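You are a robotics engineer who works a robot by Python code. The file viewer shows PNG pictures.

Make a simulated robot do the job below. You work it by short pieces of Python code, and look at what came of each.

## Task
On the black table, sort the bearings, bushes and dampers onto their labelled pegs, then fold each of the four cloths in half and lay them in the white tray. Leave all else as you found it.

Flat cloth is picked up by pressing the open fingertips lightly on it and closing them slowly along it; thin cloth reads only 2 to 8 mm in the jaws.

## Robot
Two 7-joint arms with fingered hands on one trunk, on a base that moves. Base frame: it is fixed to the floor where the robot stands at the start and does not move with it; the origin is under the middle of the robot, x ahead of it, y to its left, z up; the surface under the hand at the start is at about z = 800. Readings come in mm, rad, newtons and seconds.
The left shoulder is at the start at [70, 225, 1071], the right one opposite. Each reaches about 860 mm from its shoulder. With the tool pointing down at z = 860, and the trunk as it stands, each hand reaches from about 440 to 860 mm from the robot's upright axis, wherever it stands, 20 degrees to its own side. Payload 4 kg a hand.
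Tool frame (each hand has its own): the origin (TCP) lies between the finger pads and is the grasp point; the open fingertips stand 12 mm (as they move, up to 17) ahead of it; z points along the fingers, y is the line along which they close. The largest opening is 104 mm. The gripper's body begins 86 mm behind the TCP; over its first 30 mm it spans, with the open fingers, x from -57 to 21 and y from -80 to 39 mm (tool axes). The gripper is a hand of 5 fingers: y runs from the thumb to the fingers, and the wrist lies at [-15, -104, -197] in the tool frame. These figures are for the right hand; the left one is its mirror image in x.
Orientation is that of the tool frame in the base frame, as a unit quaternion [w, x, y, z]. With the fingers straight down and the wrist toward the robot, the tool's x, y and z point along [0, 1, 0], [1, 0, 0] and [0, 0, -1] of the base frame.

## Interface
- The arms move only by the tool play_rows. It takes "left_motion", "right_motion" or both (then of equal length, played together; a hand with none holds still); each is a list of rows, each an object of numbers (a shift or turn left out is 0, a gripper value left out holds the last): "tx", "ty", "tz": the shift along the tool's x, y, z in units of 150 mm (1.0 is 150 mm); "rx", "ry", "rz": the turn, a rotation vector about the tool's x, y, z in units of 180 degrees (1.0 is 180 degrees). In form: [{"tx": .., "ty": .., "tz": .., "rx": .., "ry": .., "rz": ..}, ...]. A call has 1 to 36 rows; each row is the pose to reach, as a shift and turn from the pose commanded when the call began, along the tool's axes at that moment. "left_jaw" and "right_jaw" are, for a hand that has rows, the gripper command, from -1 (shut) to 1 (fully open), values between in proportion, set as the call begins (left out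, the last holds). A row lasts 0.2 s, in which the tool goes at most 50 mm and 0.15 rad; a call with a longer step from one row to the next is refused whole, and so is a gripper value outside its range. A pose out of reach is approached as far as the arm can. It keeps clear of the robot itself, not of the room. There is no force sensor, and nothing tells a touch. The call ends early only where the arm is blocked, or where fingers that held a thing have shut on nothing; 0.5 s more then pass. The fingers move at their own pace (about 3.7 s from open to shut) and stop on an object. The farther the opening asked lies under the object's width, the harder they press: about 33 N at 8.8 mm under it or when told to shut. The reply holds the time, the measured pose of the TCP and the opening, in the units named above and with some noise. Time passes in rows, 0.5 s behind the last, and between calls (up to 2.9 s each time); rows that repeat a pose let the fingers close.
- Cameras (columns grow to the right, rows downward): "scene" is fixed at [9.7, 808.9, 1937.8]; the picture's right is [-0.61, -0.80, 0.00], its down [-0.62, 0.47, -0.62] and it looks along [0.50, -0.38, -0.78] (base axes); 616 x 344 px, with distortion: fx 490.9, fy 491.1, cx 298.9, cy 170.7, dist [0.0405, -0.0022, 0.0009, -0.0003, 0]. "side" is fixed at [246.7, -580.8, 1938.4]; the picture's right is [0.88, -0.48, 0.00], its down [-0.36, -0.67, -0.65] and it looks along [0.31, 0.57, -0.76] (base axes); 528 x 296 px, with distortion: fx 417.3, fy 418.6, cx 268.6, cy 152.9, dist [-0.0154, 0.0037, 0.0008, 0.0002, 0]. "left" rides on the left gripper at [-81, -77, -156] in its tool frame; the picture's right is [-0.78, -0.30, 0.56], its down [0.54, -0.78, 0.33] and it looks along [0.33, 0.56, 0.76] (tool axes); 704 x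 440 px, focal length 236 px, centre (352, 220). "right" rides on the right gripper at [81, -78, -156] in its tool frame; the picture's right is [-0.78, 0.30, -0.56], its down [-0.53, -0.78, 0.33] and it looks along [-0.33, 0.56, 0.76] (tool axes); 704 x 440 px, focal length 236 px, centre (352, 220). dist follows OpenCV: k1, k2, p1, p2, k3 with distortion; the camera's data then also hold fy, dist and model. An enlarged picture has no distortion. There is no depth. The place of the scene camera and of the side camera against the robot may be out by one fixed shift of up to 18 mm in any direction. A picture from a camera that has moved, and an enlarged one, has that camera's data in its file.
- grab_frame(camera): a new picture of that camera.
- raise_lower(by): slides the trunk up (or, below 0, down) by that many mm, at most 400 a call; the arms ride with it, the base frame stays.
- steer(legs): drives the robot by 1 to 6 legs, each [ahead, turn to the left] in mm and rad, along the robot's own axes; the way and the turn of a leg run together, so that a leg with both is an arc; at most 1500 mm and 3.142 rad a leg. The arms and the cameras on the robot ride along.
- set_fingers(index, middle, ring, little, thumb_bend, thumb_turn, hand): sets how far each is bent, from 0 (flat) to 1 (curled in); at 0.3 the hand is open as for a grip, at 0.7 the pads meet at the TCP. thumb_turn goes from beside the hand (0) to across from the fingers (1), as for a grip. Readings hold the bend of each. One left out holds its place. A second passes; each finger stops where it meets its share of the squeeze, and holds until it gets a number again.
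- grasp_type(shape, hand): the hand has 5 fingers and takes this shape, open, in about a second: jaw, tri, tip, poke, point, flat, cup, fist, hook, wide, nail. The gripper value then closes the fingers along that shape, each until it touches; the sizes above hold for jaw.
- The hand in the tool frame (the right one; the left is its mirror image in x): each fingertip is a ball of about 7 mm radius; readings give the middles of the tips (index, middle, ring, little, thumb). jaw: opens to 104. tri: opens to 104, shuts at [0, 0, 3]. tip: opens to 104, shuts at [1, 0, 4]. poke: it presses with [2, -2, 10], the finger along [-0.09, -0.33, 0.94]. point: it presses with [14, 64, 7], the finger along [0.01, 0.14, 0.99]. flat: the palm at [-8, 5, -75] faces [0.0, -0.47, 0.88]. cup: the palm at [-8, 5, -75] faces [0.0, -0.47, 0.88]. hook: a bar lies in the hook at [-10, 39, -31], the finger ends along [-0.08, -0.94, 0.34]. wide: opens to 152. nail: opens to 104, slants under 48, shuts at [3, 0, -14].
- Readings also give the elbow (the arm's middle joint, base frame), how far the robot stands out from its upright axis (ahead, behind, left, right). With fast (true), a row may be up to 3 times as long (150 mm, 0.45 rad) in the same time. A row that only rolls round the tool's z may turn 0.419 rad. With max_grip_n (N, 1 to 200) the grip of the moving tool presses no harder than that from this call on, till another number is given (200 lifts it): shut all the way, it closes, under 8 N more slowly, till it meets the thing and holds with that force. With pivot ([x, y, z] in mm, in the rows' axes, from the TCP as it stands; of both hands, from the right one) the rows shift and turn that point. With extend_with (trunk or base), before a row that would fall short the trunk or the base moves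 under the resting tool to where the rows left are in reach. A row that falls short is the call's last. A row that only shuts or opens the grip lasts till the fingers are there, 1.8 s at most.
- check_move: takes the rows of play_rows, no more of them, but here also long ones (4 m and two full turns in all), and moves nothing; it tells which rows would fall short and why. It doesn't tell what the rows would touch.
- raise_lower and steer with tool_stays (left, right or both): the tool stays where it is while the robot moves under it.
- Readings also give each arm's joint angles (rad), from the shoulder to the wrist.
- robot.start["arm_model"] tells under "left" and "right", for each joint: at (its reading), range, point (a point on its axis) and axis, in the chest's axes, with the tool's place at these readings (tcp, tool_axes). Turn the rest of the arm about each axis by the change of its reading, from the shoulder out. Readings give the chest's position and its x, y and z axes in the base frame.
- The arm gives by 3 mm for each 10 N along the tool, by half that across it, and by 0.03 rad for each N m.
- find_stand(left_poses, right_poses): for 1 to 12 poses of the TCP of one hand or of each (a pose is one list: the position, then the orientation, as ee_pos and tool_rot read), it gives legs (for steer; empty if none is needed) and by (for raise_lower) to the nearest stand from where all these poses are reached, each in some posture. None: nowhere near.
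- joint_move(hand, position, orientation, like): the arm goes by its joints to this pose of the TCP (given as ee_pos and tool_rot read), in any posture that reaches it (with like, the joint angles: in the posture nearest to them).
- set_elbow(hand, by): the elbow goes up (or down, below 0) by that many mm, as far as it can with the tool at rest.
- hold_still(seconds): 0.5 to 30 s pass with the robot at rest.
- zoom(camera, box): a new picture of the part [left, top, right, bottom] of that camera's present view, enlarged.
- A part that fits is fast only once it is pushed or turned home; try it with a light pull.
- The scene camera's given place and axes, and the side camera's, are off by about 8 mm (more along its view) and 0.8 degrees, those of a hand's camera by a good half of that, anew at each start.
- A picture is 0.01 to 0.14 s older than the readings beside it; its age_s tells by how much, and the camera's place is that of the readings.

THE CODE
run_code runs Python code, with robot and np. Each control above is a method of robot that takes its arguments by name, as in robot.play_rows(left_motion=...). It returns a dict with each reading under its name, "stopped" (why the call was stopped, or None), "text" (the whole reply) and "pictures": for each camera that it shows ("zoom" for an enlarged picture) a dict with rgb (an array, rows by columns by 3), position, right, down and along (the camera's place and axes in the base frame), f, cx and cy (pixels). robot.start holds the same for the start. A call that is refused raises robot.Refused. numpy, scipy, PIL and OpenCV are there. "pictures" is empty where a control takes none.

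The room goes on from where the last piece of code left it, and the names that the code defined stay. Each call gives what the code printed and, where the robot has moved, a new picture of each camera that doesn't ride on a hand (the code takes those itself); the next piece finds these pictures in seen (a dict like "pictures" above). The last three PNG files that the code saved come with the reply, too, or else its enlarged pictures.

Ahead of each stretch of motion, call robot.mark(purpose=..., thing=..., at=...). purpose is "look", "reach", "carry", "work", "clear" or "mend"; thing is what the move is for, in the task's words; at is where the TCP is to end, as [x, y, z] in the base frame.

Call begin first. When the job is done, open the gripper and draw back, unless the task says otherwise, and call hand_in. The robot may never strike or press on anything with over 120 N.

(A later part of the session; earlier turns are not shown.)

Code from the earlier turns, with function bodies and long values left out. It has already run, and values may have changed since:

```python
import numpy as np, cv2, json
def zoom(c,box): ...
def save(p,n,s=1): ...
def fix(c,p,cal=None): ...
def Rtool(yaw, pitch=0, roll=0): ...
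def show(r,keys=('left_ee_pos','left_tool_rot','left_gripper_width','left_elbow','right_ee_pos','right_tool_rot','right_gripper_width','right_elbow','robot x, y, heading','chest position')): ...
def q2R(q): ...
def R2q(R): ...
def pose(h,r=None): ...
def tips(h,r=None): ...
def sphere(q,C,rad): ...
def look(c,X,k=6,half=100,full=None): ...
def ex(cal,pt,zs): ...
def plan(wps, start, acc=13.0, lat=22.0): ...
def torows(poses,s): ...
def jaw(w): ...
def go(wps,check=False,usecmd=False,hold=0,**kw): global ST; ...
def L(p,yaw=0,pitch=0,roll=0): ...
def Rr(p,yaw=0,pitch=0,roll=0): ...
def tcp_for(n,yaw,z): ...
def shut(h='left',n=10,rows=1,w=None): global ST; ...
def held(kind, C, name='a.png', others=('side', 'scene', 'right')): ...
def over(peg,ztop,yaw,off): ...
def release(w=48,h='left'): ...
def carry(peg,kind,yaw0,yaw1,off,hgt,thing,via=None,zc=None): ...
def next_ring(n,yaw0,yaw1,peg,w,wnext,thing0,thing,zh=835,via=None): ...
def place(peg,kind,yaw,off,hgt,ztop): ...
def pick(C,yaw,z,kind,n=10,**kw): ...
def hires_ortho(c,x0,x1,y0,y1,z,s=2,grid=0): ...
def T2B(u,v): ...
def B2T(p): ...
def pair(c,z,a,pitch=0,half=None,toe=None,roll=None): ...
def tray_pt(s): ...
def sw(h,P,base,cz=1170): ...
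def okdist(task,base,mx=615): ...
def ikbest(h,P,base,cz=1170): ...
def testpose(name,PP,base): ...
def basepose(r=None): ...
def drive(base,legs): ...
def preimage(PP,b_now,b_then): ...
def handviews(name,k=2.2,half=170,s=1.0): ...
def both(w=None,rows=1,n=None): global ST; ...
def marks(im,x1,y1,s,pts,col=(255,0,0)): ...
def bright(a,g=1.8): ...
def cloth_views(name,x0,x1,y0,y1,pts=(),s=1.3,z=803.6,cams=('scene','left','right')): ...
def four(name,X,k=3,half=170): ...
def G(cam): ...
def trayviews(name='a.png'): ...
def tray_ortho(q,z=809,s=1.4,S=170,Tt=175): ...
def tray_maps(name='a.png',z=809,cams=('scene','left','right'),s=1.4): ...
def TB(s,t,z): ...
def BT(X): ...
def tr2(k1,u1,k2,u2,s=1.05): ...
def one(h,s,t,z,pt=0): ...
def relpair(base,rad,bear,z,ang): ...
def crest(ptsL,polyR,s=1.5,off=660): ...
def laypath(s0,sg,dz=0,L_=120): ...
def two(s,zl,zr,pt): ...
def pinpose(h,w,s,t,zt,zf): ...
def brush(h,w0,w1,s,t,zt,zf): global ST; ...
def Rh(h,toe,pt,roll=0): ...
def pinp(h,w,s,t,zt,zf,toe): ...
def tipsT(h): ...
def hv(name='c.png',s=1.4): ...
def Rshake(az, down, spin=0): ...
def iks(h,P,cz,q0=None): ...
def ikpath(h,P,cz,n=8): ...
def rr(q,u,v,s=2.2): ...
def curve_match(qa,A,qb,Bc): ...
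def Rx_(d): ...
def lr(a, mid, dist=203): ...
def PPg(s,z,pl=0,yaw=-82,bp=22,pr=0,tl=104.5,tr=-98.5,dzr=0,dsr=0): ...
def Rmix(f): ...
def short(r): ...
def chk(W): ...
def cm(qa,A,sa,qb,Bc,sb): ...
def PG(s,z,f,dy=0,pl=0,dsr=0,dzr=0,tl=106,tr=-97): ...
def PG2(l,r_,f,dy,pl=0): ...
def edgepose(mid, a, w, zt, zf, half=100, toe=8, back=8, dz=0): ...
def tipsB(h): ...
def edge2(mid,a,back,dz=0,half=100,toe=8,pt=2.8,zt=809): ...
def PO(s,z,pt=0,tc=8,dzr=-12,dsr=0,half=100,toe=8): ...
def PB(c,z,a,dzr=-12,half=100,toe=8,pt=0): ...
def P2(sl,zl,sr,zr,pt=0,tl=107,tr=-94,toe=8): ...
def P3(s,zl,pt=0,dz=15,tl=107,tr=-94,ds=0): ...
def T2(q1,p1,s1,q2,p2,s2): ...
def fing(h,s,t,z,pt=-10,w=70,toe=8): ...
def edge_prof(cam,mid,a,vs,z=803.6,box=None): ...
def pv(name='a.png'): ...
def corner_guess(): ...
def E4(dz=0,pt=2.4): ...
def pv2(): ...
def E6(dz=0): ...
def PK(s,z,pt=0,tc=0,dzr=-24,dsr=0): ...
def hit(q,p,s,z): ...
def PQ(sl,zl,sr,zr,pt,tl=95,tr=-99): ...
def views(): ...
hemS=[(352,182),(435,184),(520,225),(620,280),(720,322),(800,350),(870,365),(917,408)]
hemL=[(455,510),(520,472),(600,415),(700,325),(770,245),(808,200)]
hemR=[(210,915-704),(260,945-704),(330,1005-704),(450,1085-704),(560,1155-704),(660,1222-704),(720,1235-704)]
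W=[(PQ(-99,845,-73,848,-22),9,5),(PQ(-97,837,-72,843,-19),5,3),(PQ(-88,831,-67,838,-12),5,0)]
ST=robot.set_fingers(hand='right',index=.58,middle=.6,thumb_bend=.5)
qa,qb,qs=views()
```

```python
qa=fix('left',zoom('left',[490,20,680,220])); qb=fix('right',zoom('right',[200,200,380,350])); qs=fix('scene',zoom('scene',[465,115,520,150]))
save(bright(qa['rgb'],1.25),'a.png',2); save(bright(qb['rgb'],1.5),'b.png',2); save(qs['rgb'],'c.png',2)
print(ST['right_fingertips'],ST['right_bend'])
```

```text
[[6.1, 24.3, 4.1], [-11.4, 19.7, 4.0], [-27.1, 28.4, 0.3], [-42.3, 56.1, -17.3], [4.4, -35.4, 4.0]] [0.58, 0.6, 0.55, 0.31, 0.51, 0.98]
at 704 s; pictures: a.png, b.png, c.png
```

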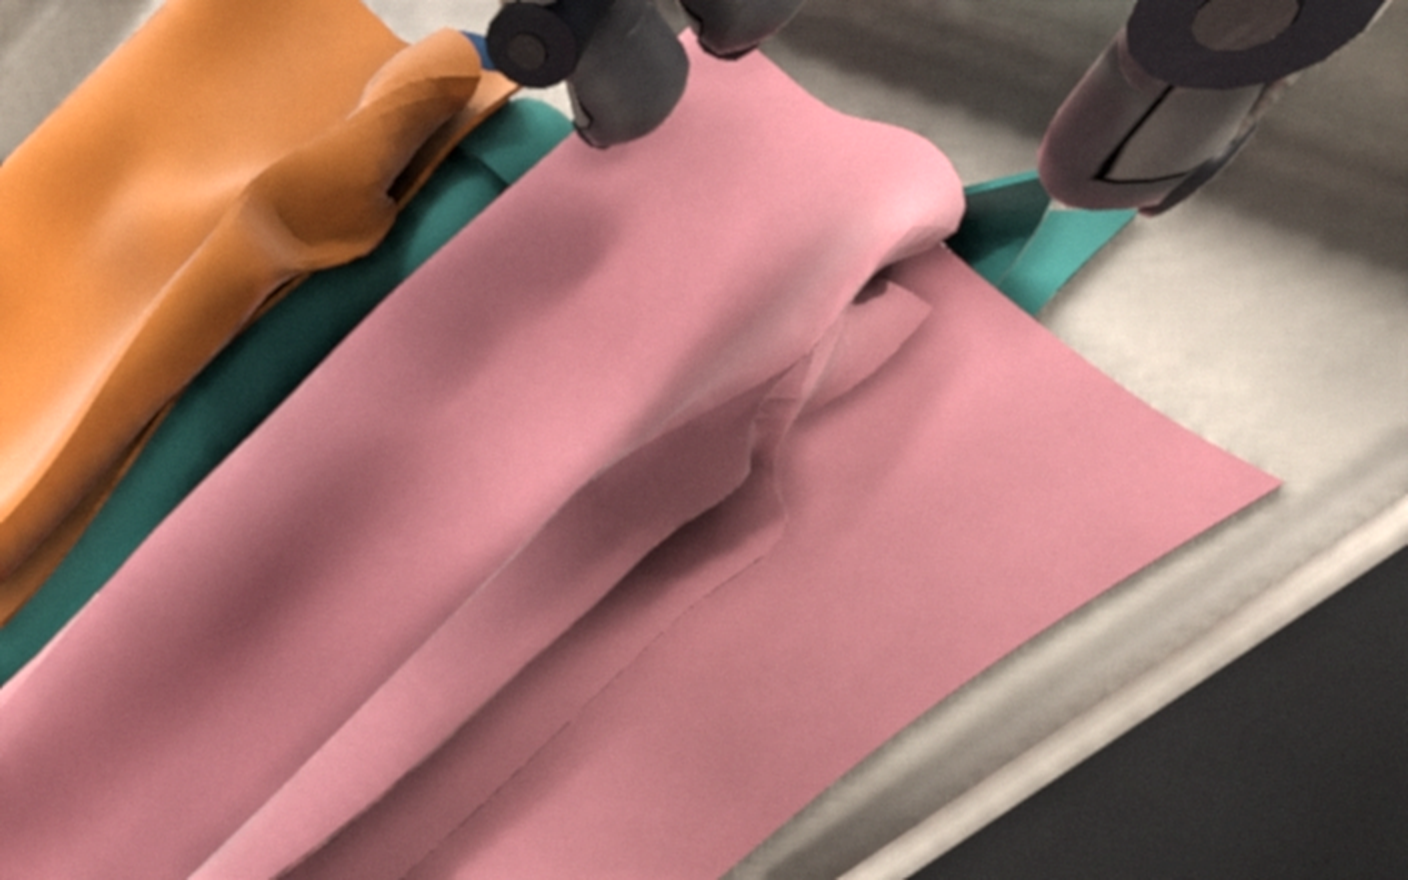

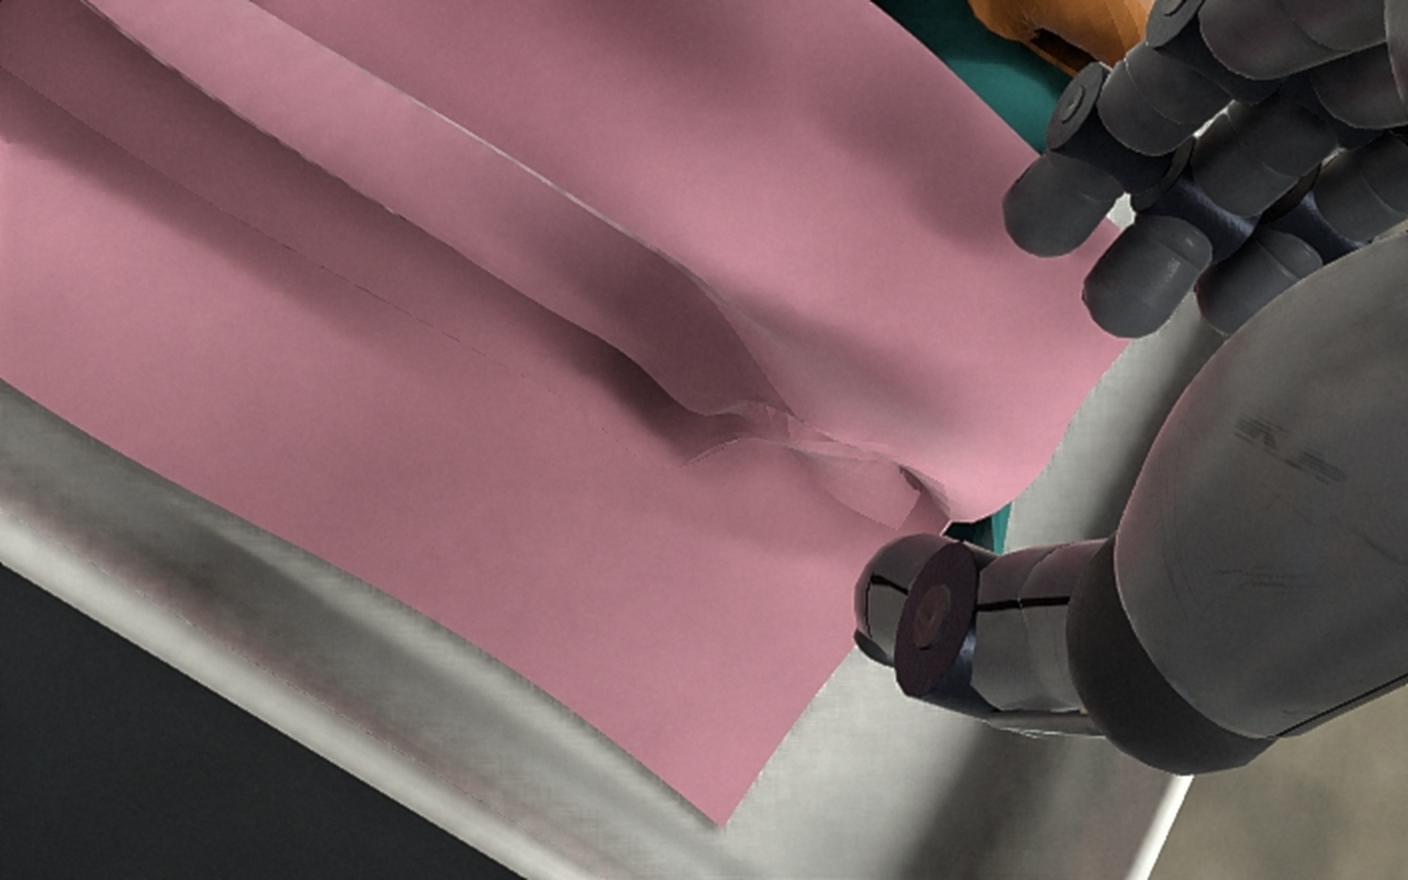

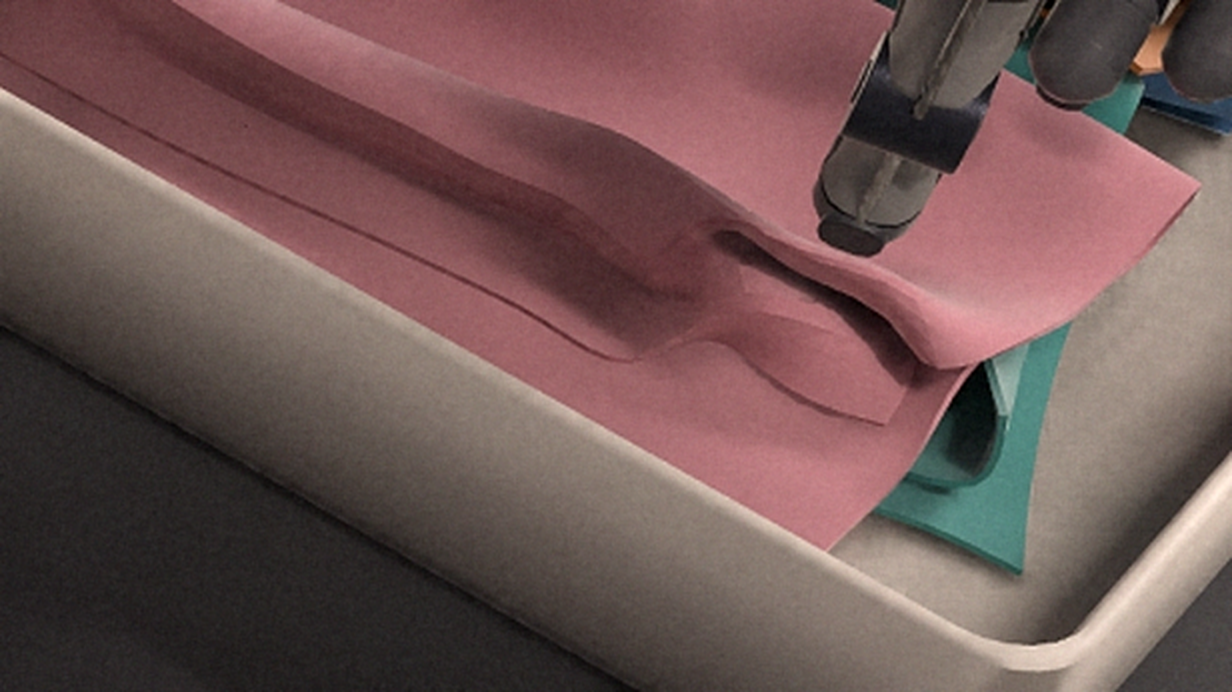

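```python
print('top corner'); T2(qa,(931,309),2,qb,(898,529),2); T2(qa,(931,309),2,qs,(883,424),2)
print('lower corner'); T2(qa,(1283,484),2,qb,(723,828),2)
print('hem knee'); T2(qa,(782,530),2,qb,(670,467),2); T2(qa,(782,530),2,qs,(630,360),2)
print('pleat nose end'); T2(qa,(962,205),2,qb,(965,523),2); T2(qa,(962,205),2,qs,(950,368),2)
print('knot'); T2(qa,(800,410),2,qb,(760,438),2); T2(qa,(800,410),2,qs,(705,338),2)
print('hem'); cm(qa,[(420,868),(570,722),(690,607)],2.0,qs,[(0,52),(200,160),(400,245),(520,305),(600,352)],2.0)
print('nose'); cm(qa,[(300,860),(450,735),(600,598),(740,490)],2.0,qs,[(180,5),(330,100),(550,190),(650,262),(700,222)],2.0)
```

```text
top corner
(931, 309) [ -82.  -114.3  811.6] 0.6
(931, 309) [ -83.4 -112.8  813.9] 0.2
lower corner
(1283, 484) [-132.8 -118.2  803.7] 0.6
hem knee
(782, 530) [-94.5 -77.3 807.4] 0.6
(782, 530) [-95.4 -76.4 810.6] 0.6
pleat nose end
(962, 205) [ -78.3 -117.   828.9] 0.2
(962, 205) [ -78.6 -117.6  827. ] 1.0
knot
(800, 410) [-87.4 -81.2 830.5] 0.6
(800, 410) [-86.5 -86.  817.9] 3.1
hem
(420, 868) [([152.0, 134.0], [-104.0, 3.0, 812.0], np.float64(0.1))]
(570, 722) [([359.0, 227.0], [-100.0, -32.0, 812.0], np.float64(0.0))]
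(690, 607) [([516.0, 303.0], [-97.0, -58.0, 811.0], np.float64(0.1)), ([520.0, 305.0], [-97.0, -58.0, 811.0], np.float64(0.2))]
nose
(300, 860) [([180.0, 5.0], [-91.0, 14.0, 823.0], np.float64(4.1))]
(450, 735) [([309.0, 87.0], [-93.0, -14.0, 826.0], np.float64(0.0))]
(600, 598) [([489.0, 165.0], [-91.0, -44.0, 828.0], np.float64(0.1))]
(740, 490) [([629.0, 247.0], [-91.0, -69.0, 828.0], np.float64(0.1))]
at 704 s; pictures: none, as the robot has not moved
```

```python
robot.mark(purpose='mend',thing='pink cloth',at=TB(-20,-95,822).tolist())
ST=robot.set_fingers(hand='right',index=0.05,middle=0.05,ring=0.05,little=0.05,thumb_bend=.33)
ST=robot.hold_still(seconds=0.6)
print(ST['right_fingertips'],ST['right_bend'],tipsT('right'))
TH=np.array(ST['right_fingertips'][4])
def thm(s,t,z,pt=4,toe=8,h='right',TH_=None):
    R=Rh(h,toe,pt); return {h:(TB(s,t,z)-R@(TH if TH_ is None else TH_),R)}
W=[(thm(-100,-100,846),10,8),(thm(-93,-100,828),6,4),(thm(-80,-100,821),4,2),(thm(-79,-100,818.5),3,0)]
p,R=W[-1][0]['right']; print([BT(p+R@l).round().tolist() for l in np.array(ST['right_fingertips'])]); print(chk(W))
```

```text
[[9.8, 90.3, -19.0], [-10.6, 97.4, -12.1], [-31.1, 92.5, -18.3], [-50.9, 73.2, -32.6], [0.9, -56.8, 3.1]] [0.05, 0.06, 0.05, 0.05, 0.32, 1.0] [[  24.7  -76.6  873.6]
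 [  33.5  -95.8  865.4]
 [  32.4 -116.8  871.9]
 [  18.3 -139.1  888.4]
 [-121.4 -106.   872.5]]
[[64.0, -71.0, 851.0], [74.0, -90.0, 844.0], [71.0, -111.0, 850.0], [54.0, -133.0, 864.0], [-79.0, -100.0, 818.0]]
(14, 'every row is in reach')
at 706 s; pictures: scene, side
```

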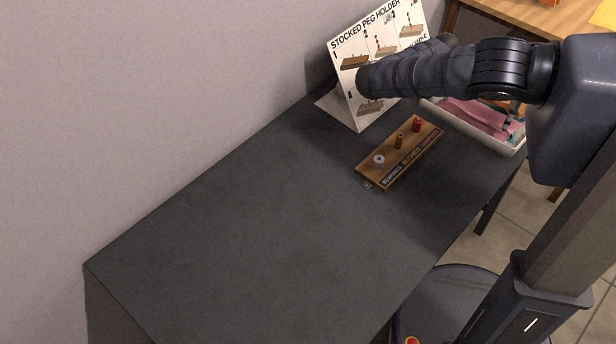

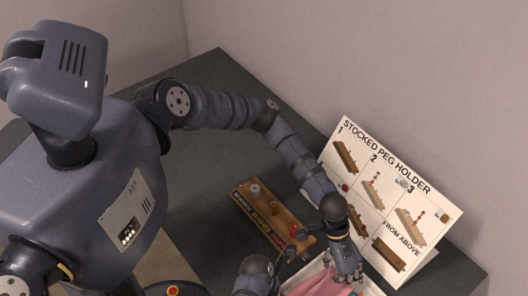

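```python
W=[(thm(-102,-100,846,7),10,8),(thm(-93,-100,828,7),6,4),(thm(-80,-100,821,7),4,2),(thm(-79,-100,818.5,7),3,0)]
r=go(W,usecmd=True); print(tipsT('right'))
def views2():
    qa=fix('left',zoom('left',[470,20,680,240])); qb=fix('right',zoom('right',[190,170,400,350])); qs=fix('scene',zoom('scene',[460,110,525,150]))
    save(bright(qa['rgb'],1.25),'a.png',1.6); save(bright(qb['rgb'],1.5),'b.png',1.6); save(qs['rgb'],'c.png',1.6); return qa,qb,qs
qa,qb,qs=views2()
```

```text
right 16 rows t 709.2 at [ 466.6 -340.9  827.6] err [ 0.3 -0.2 -0.8] rot [ 0.35 -0.02  0.06] w 133.6 elbow [219.0, -417.0, 1158.0]
[[  62.   -70.4  856.7]
 [  74.9  -89.9  851. ]
 [  70.  -110.6  856.9]
 [  52.1 -132.9  869.1]
 [ -78.8  -99.8  818. ]]
at 709 s; pictures: scene, side, a.png, b.png, c.png
```

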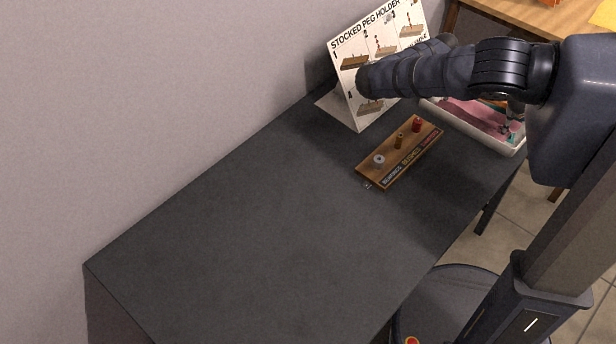

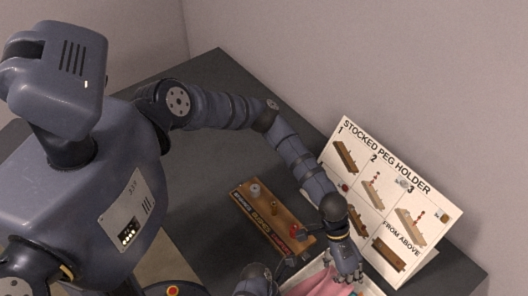

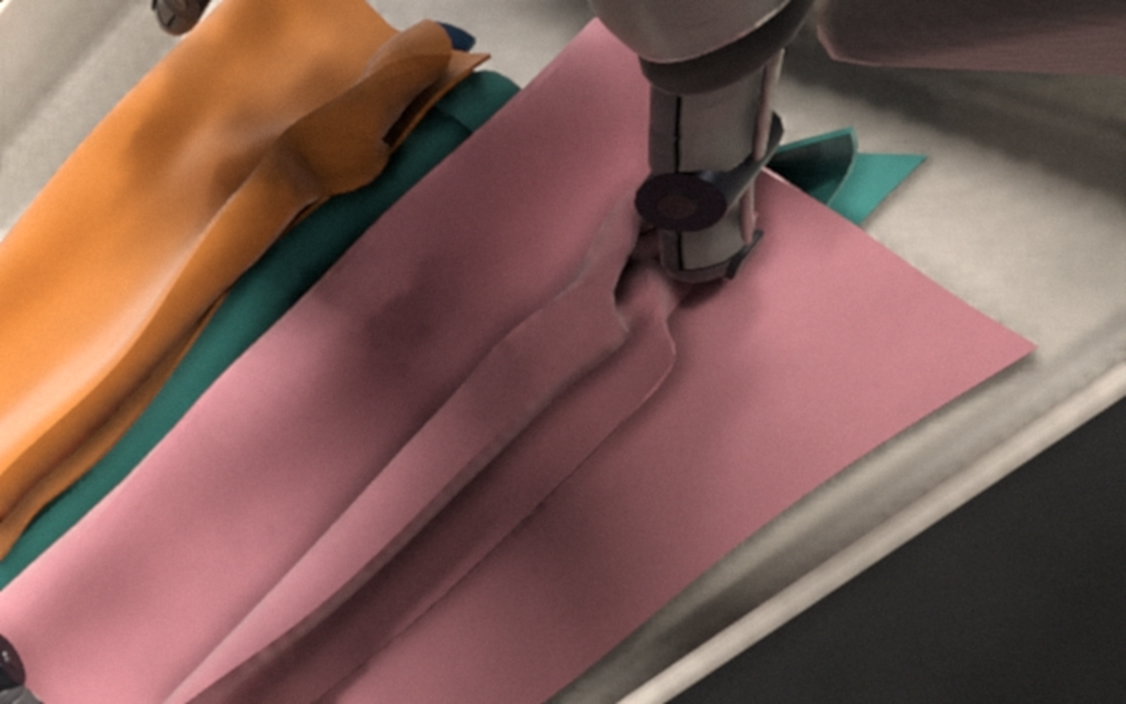

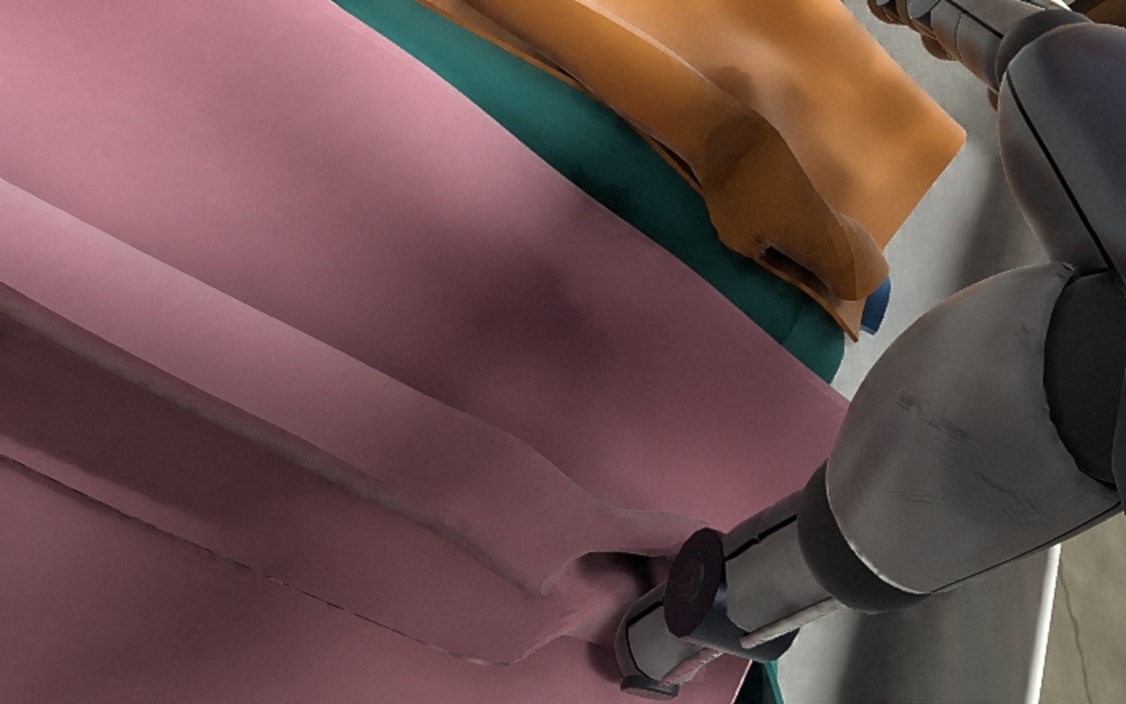

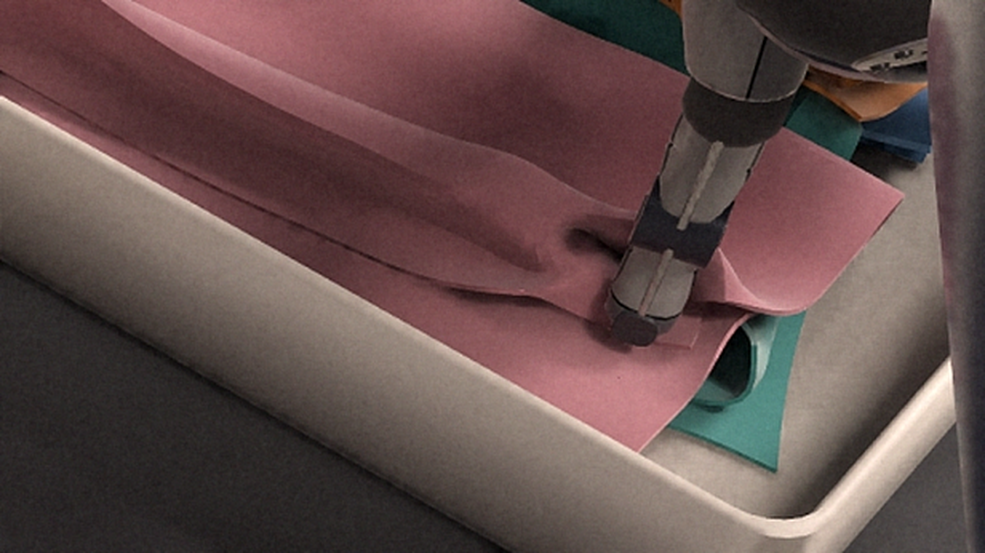

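```python
W=[(thm(-77,-100,820.5,6),3,1),(thm(-74,-100,819.5,6),3,1),(thm(-75,-100,816,6),3,1),(thm(-95,-101,815,6),5,0)]
r=go(W,usecmd=True); print(tipsT('right'))
qa,qb,qs=views2()
```

```text
right 8 rows t 711.1 at [ 462.8 -325.8  824.1] err [ 0.3 -0.4  0.1] rot [ 0.05 -0.09  0.04] w 133.0 elbow [222.0, -411.0, 1155.0]
[[  46.8  -71.5  852.2]
 [  59.6  -90.9  846.3]
 [  54.8 -111.7  852.2]
 [  38.2 -134.9  866. ]
 [ -93.  -100.1  816.5]]
at 711 s; pictures: scene, side, a.png, b.png, c.png
```

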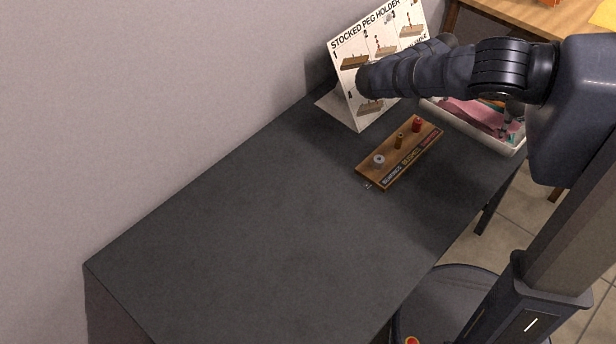

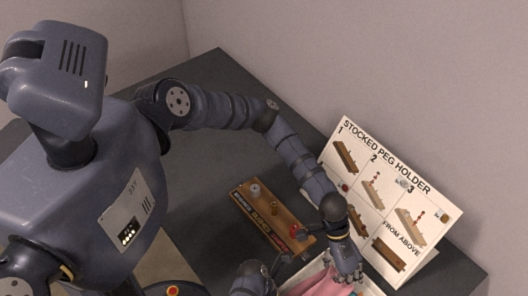

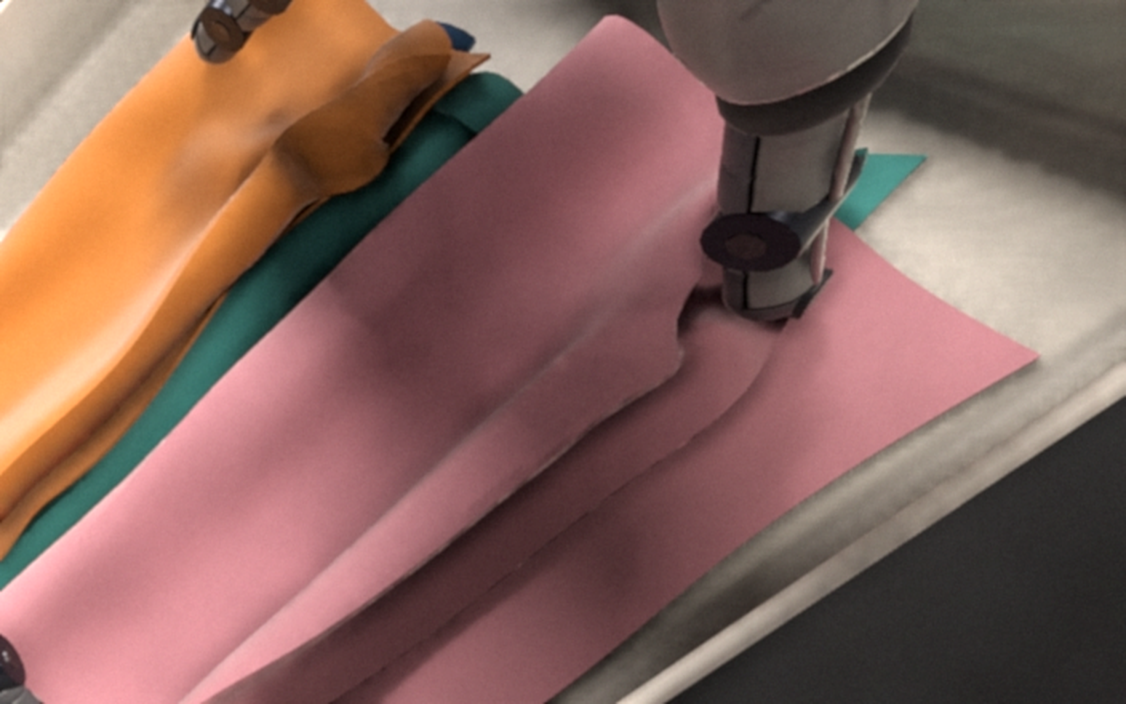

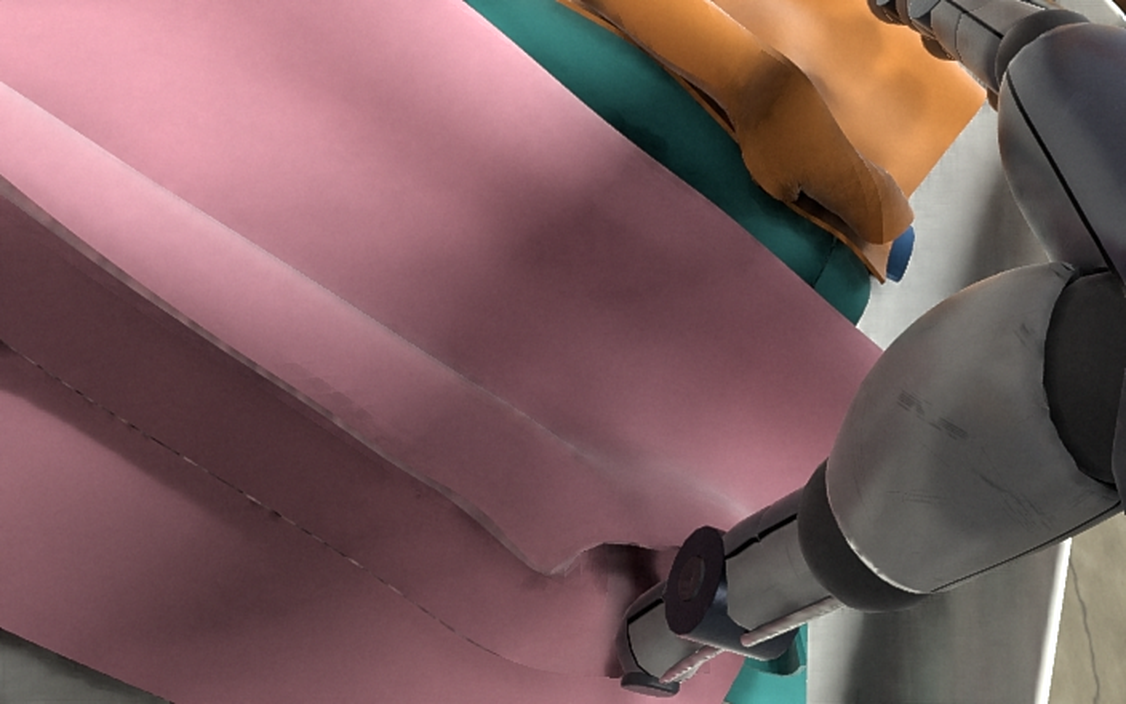

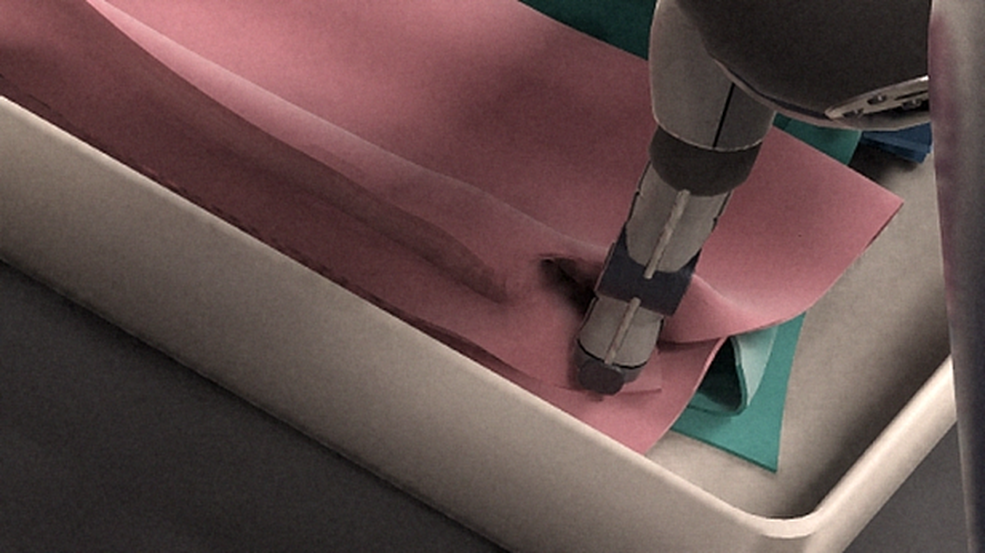

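```python
W=[(thm(-105,-102,813.5,6),5,2),(thm(-122,-103,812.5,6),5,0)]
r=go(W,usecmd=True); print(tipsT('right'))
qa,qb,qs=views2(); tray_maps('c.png',z=812)
```

```text
right 6 rows t 712.8 at [ 455.7 -299.1  822. ] err [0.1 0.1 0.5] rot [ 0.05 -0.09  0.04] w 133.3 elbow [213.0, -397.0, 1131.0]
[[  19.3  -73.6  850.1]
 [  32.1  -93.1  844.2]
 [  27.2 -113.8  850.1]
 [   8.8 -136.3  861.9]
 [-120.5 -102.3  814.4]]
at 713 s; pictures: scene, side, a.png, b.png, c.png
```

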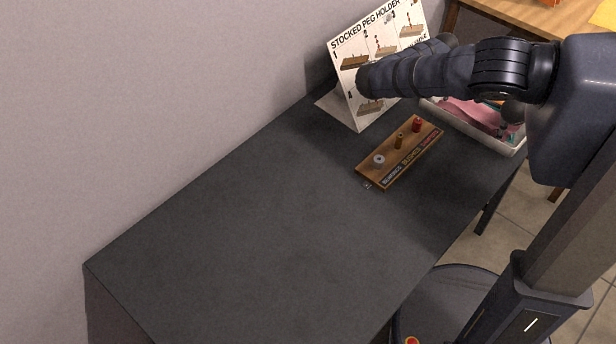

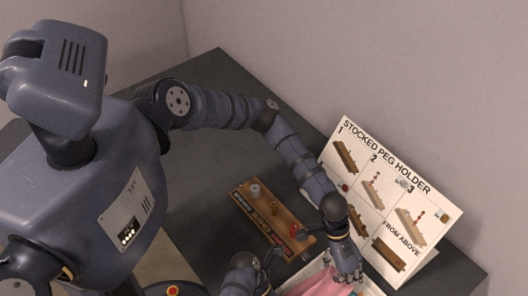

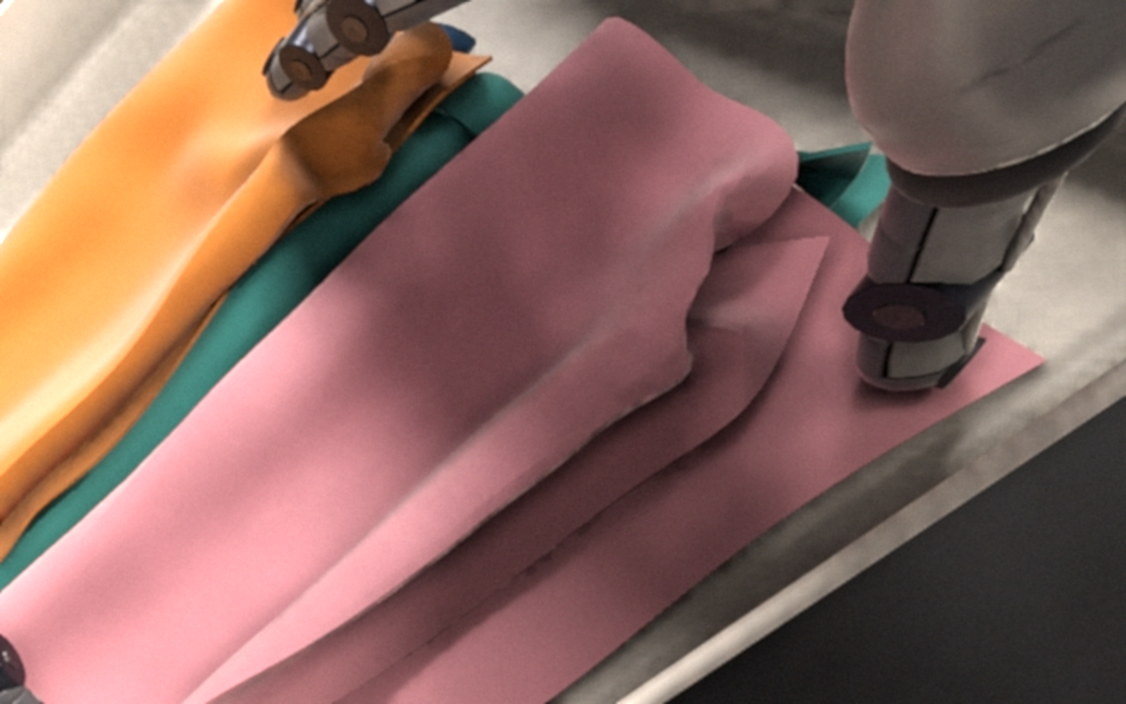

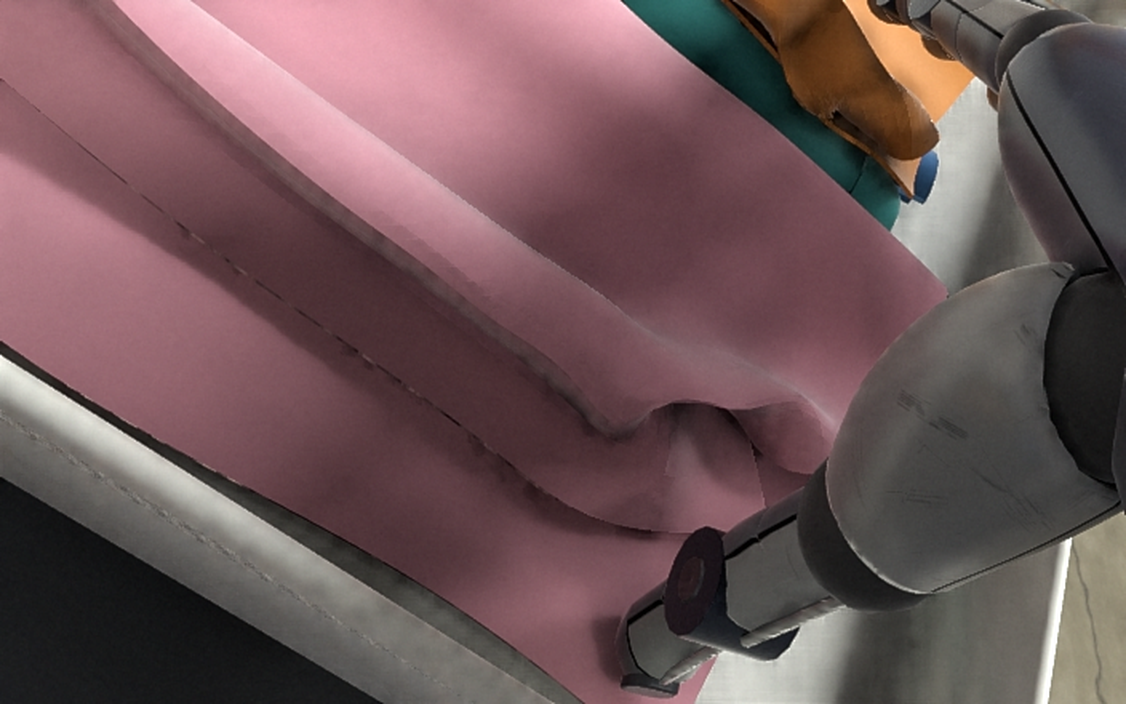

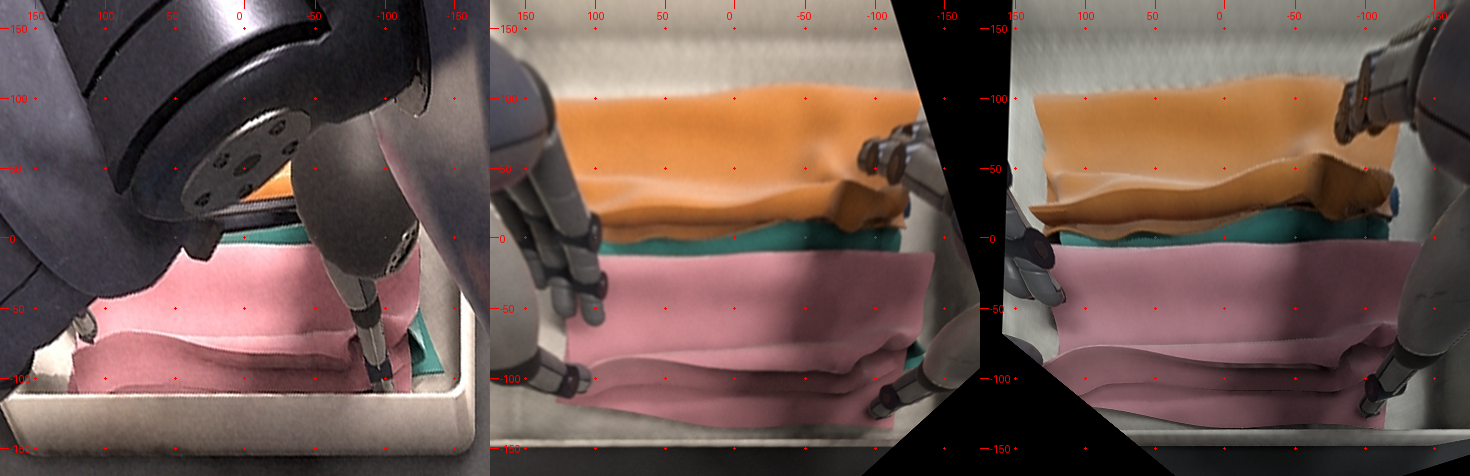

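```python
qa=fix('left',zoom('left',[470,20,680,240])); qb=fix('right',zoom('right',[190,170,400,350]))
T2(qa,(829,237),1.6,qb,(768,527),1.6); T2(qa,(1044,360),1.6,qb,(640,800),1.6)
T2(qa,(690,370),1.6,qb,(612,437),1.6); T2(qa,(712,255),1.6,qb,(735,410),1.6)
cm(qa,[(800,305),(770,378),(725,428),(620,492),(500,585)],1.6,qb,[(180,225),(330,335),(450,420),(540,490),(620,525),(690,533),(768,527)],1.6)
for p in [(750,300),(740,340),(720,380)]: print(p,hit(qa,p,1.6,813))
```

```text
(829, 237) [ -94.  -111.2  819.5] 0.2
(1044, 360) [-136.5 -124.1  792. ] 2.0
(690, 370) [-99.  -74.6 822. ] 0.1
(712, 255) [-85.7 -89.4 832.6] 0.3
(800, 305) [([695.0, 533.0], [-100.0, -101.0, 813.0], np.float64(0.1))]
(770, 378) [([612.0, 521.0], [-110.0, -83.0, 818.0], np.float64(0.0))]
(725, 428) [([546.0, 492.0], [-113.0, -70.0, 819.0], np.float64(0.1))]
(620, 492) [([453.0, 422.0], [-108.0, -52.0, 809.0], np.float64(0.0))]
(500, 585) [([289.0, 305.0], [-109.0, -19.0, 813.0], np.float64(0.0))]
(750, 300) [-92. -98. 813.]
(740, 340) [-98. -90. 813.]
(720, 380) [-102.  -81.  813.]
at 713 s; pictures: 2107_zoom.png, 2108_zoom.png
```

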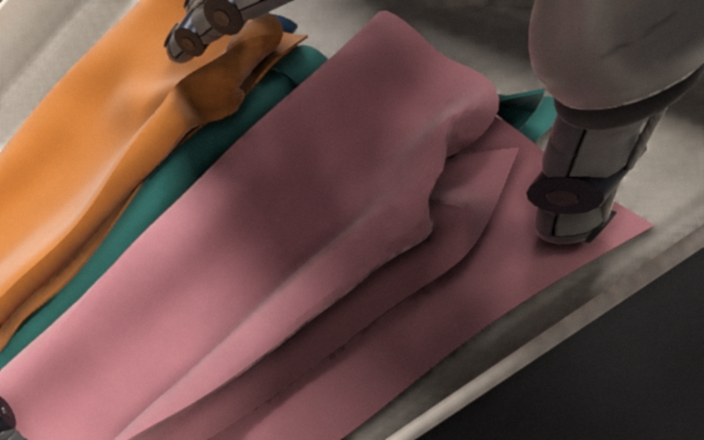

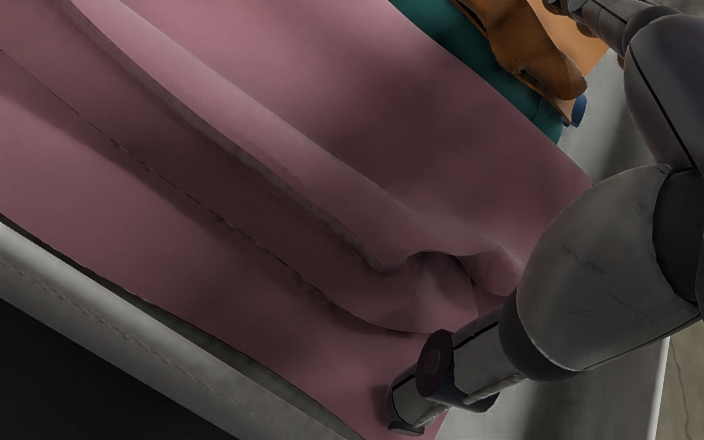

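```python
print(tipsT('right'))
views2()
```

```text
[[  19.3  -73.6  850.1]
 [  32.1  -93.1  844.2]
 [  27.2 -113.8  850.1]
 [   8.8 -136.3  861.9]
 [-120.5 -102.3  814.4]]
at 713 s; pictures: a.png, b.png, c.png
```

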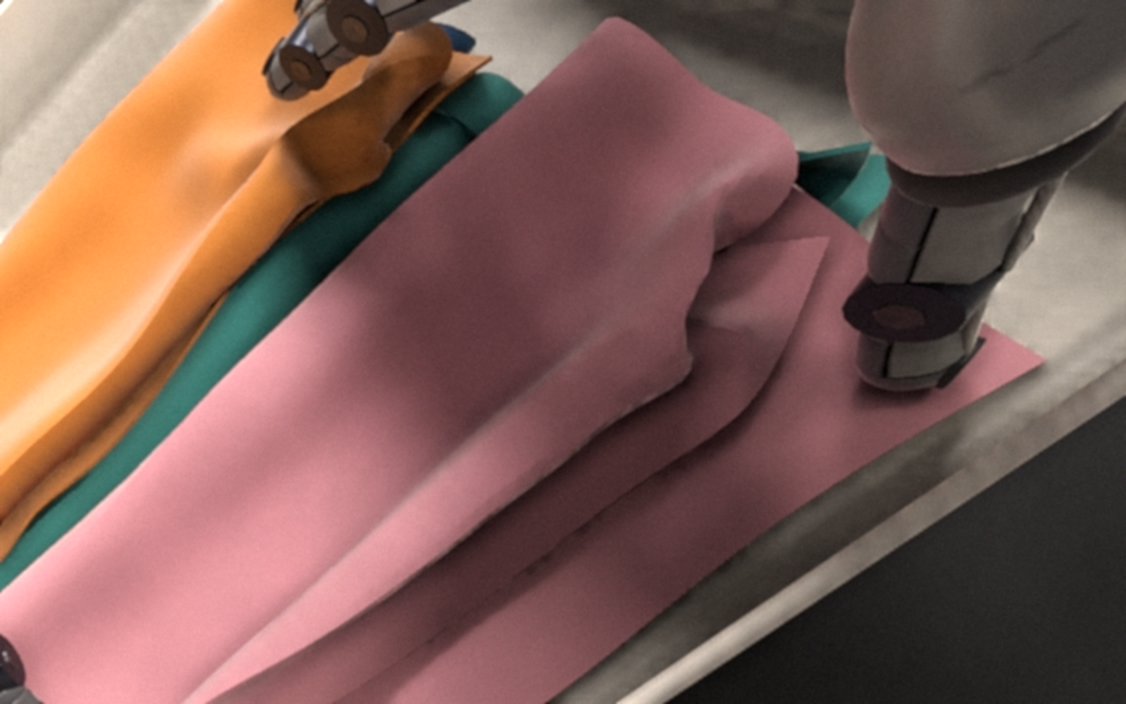

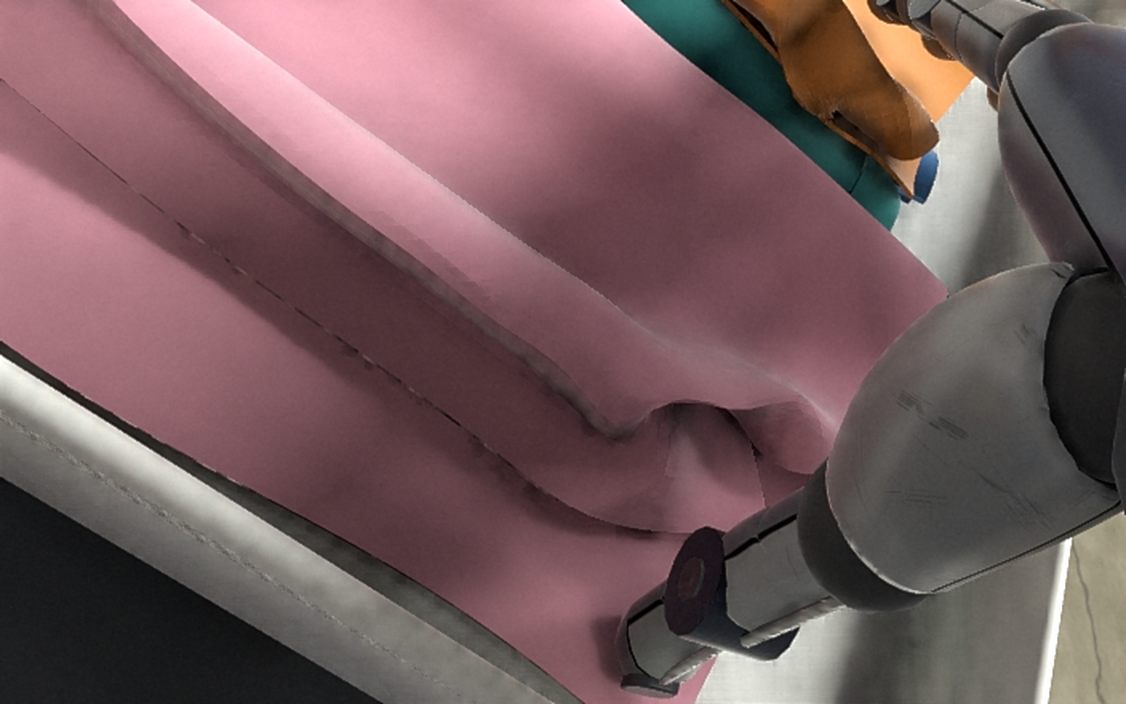

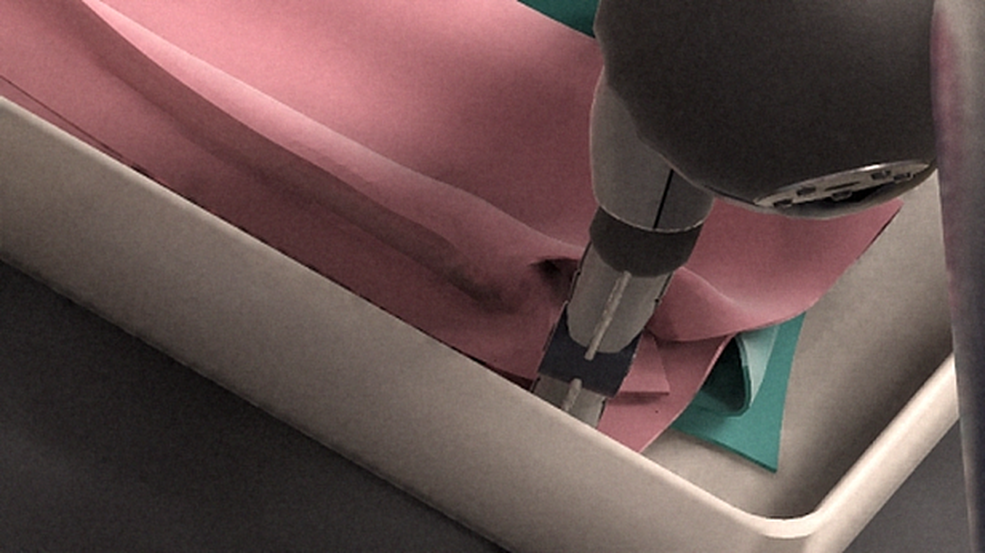

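```python
robot.mark(purpose='reach',thing='top layer of the pink cloth',at=thm(-89,-96,815,6)['right'][0].round().tolist())
r=go([(thm(-118,-101,829,6),60,4),(thm(-97,-97,828,6),60,4),(thm(-89,-96,821,6),40,3),(thm(-89,-96,814.5,6),30,0)],usecmd=True)
print(tipsT('right')[-1]); views2()
```

```text
right 5 rows t 714.0 at [ 469.  -330.6  824.1] err [ 0.5 -0.3  0.6] rot [ 0.17 -0.08  0.04] w 133.6 elbow [209.0, -408.0, 1138.0]
[-87.7 -95.6 816.7]
at 714 s; pictures: scene, side, a.png, b.png, c.png
```

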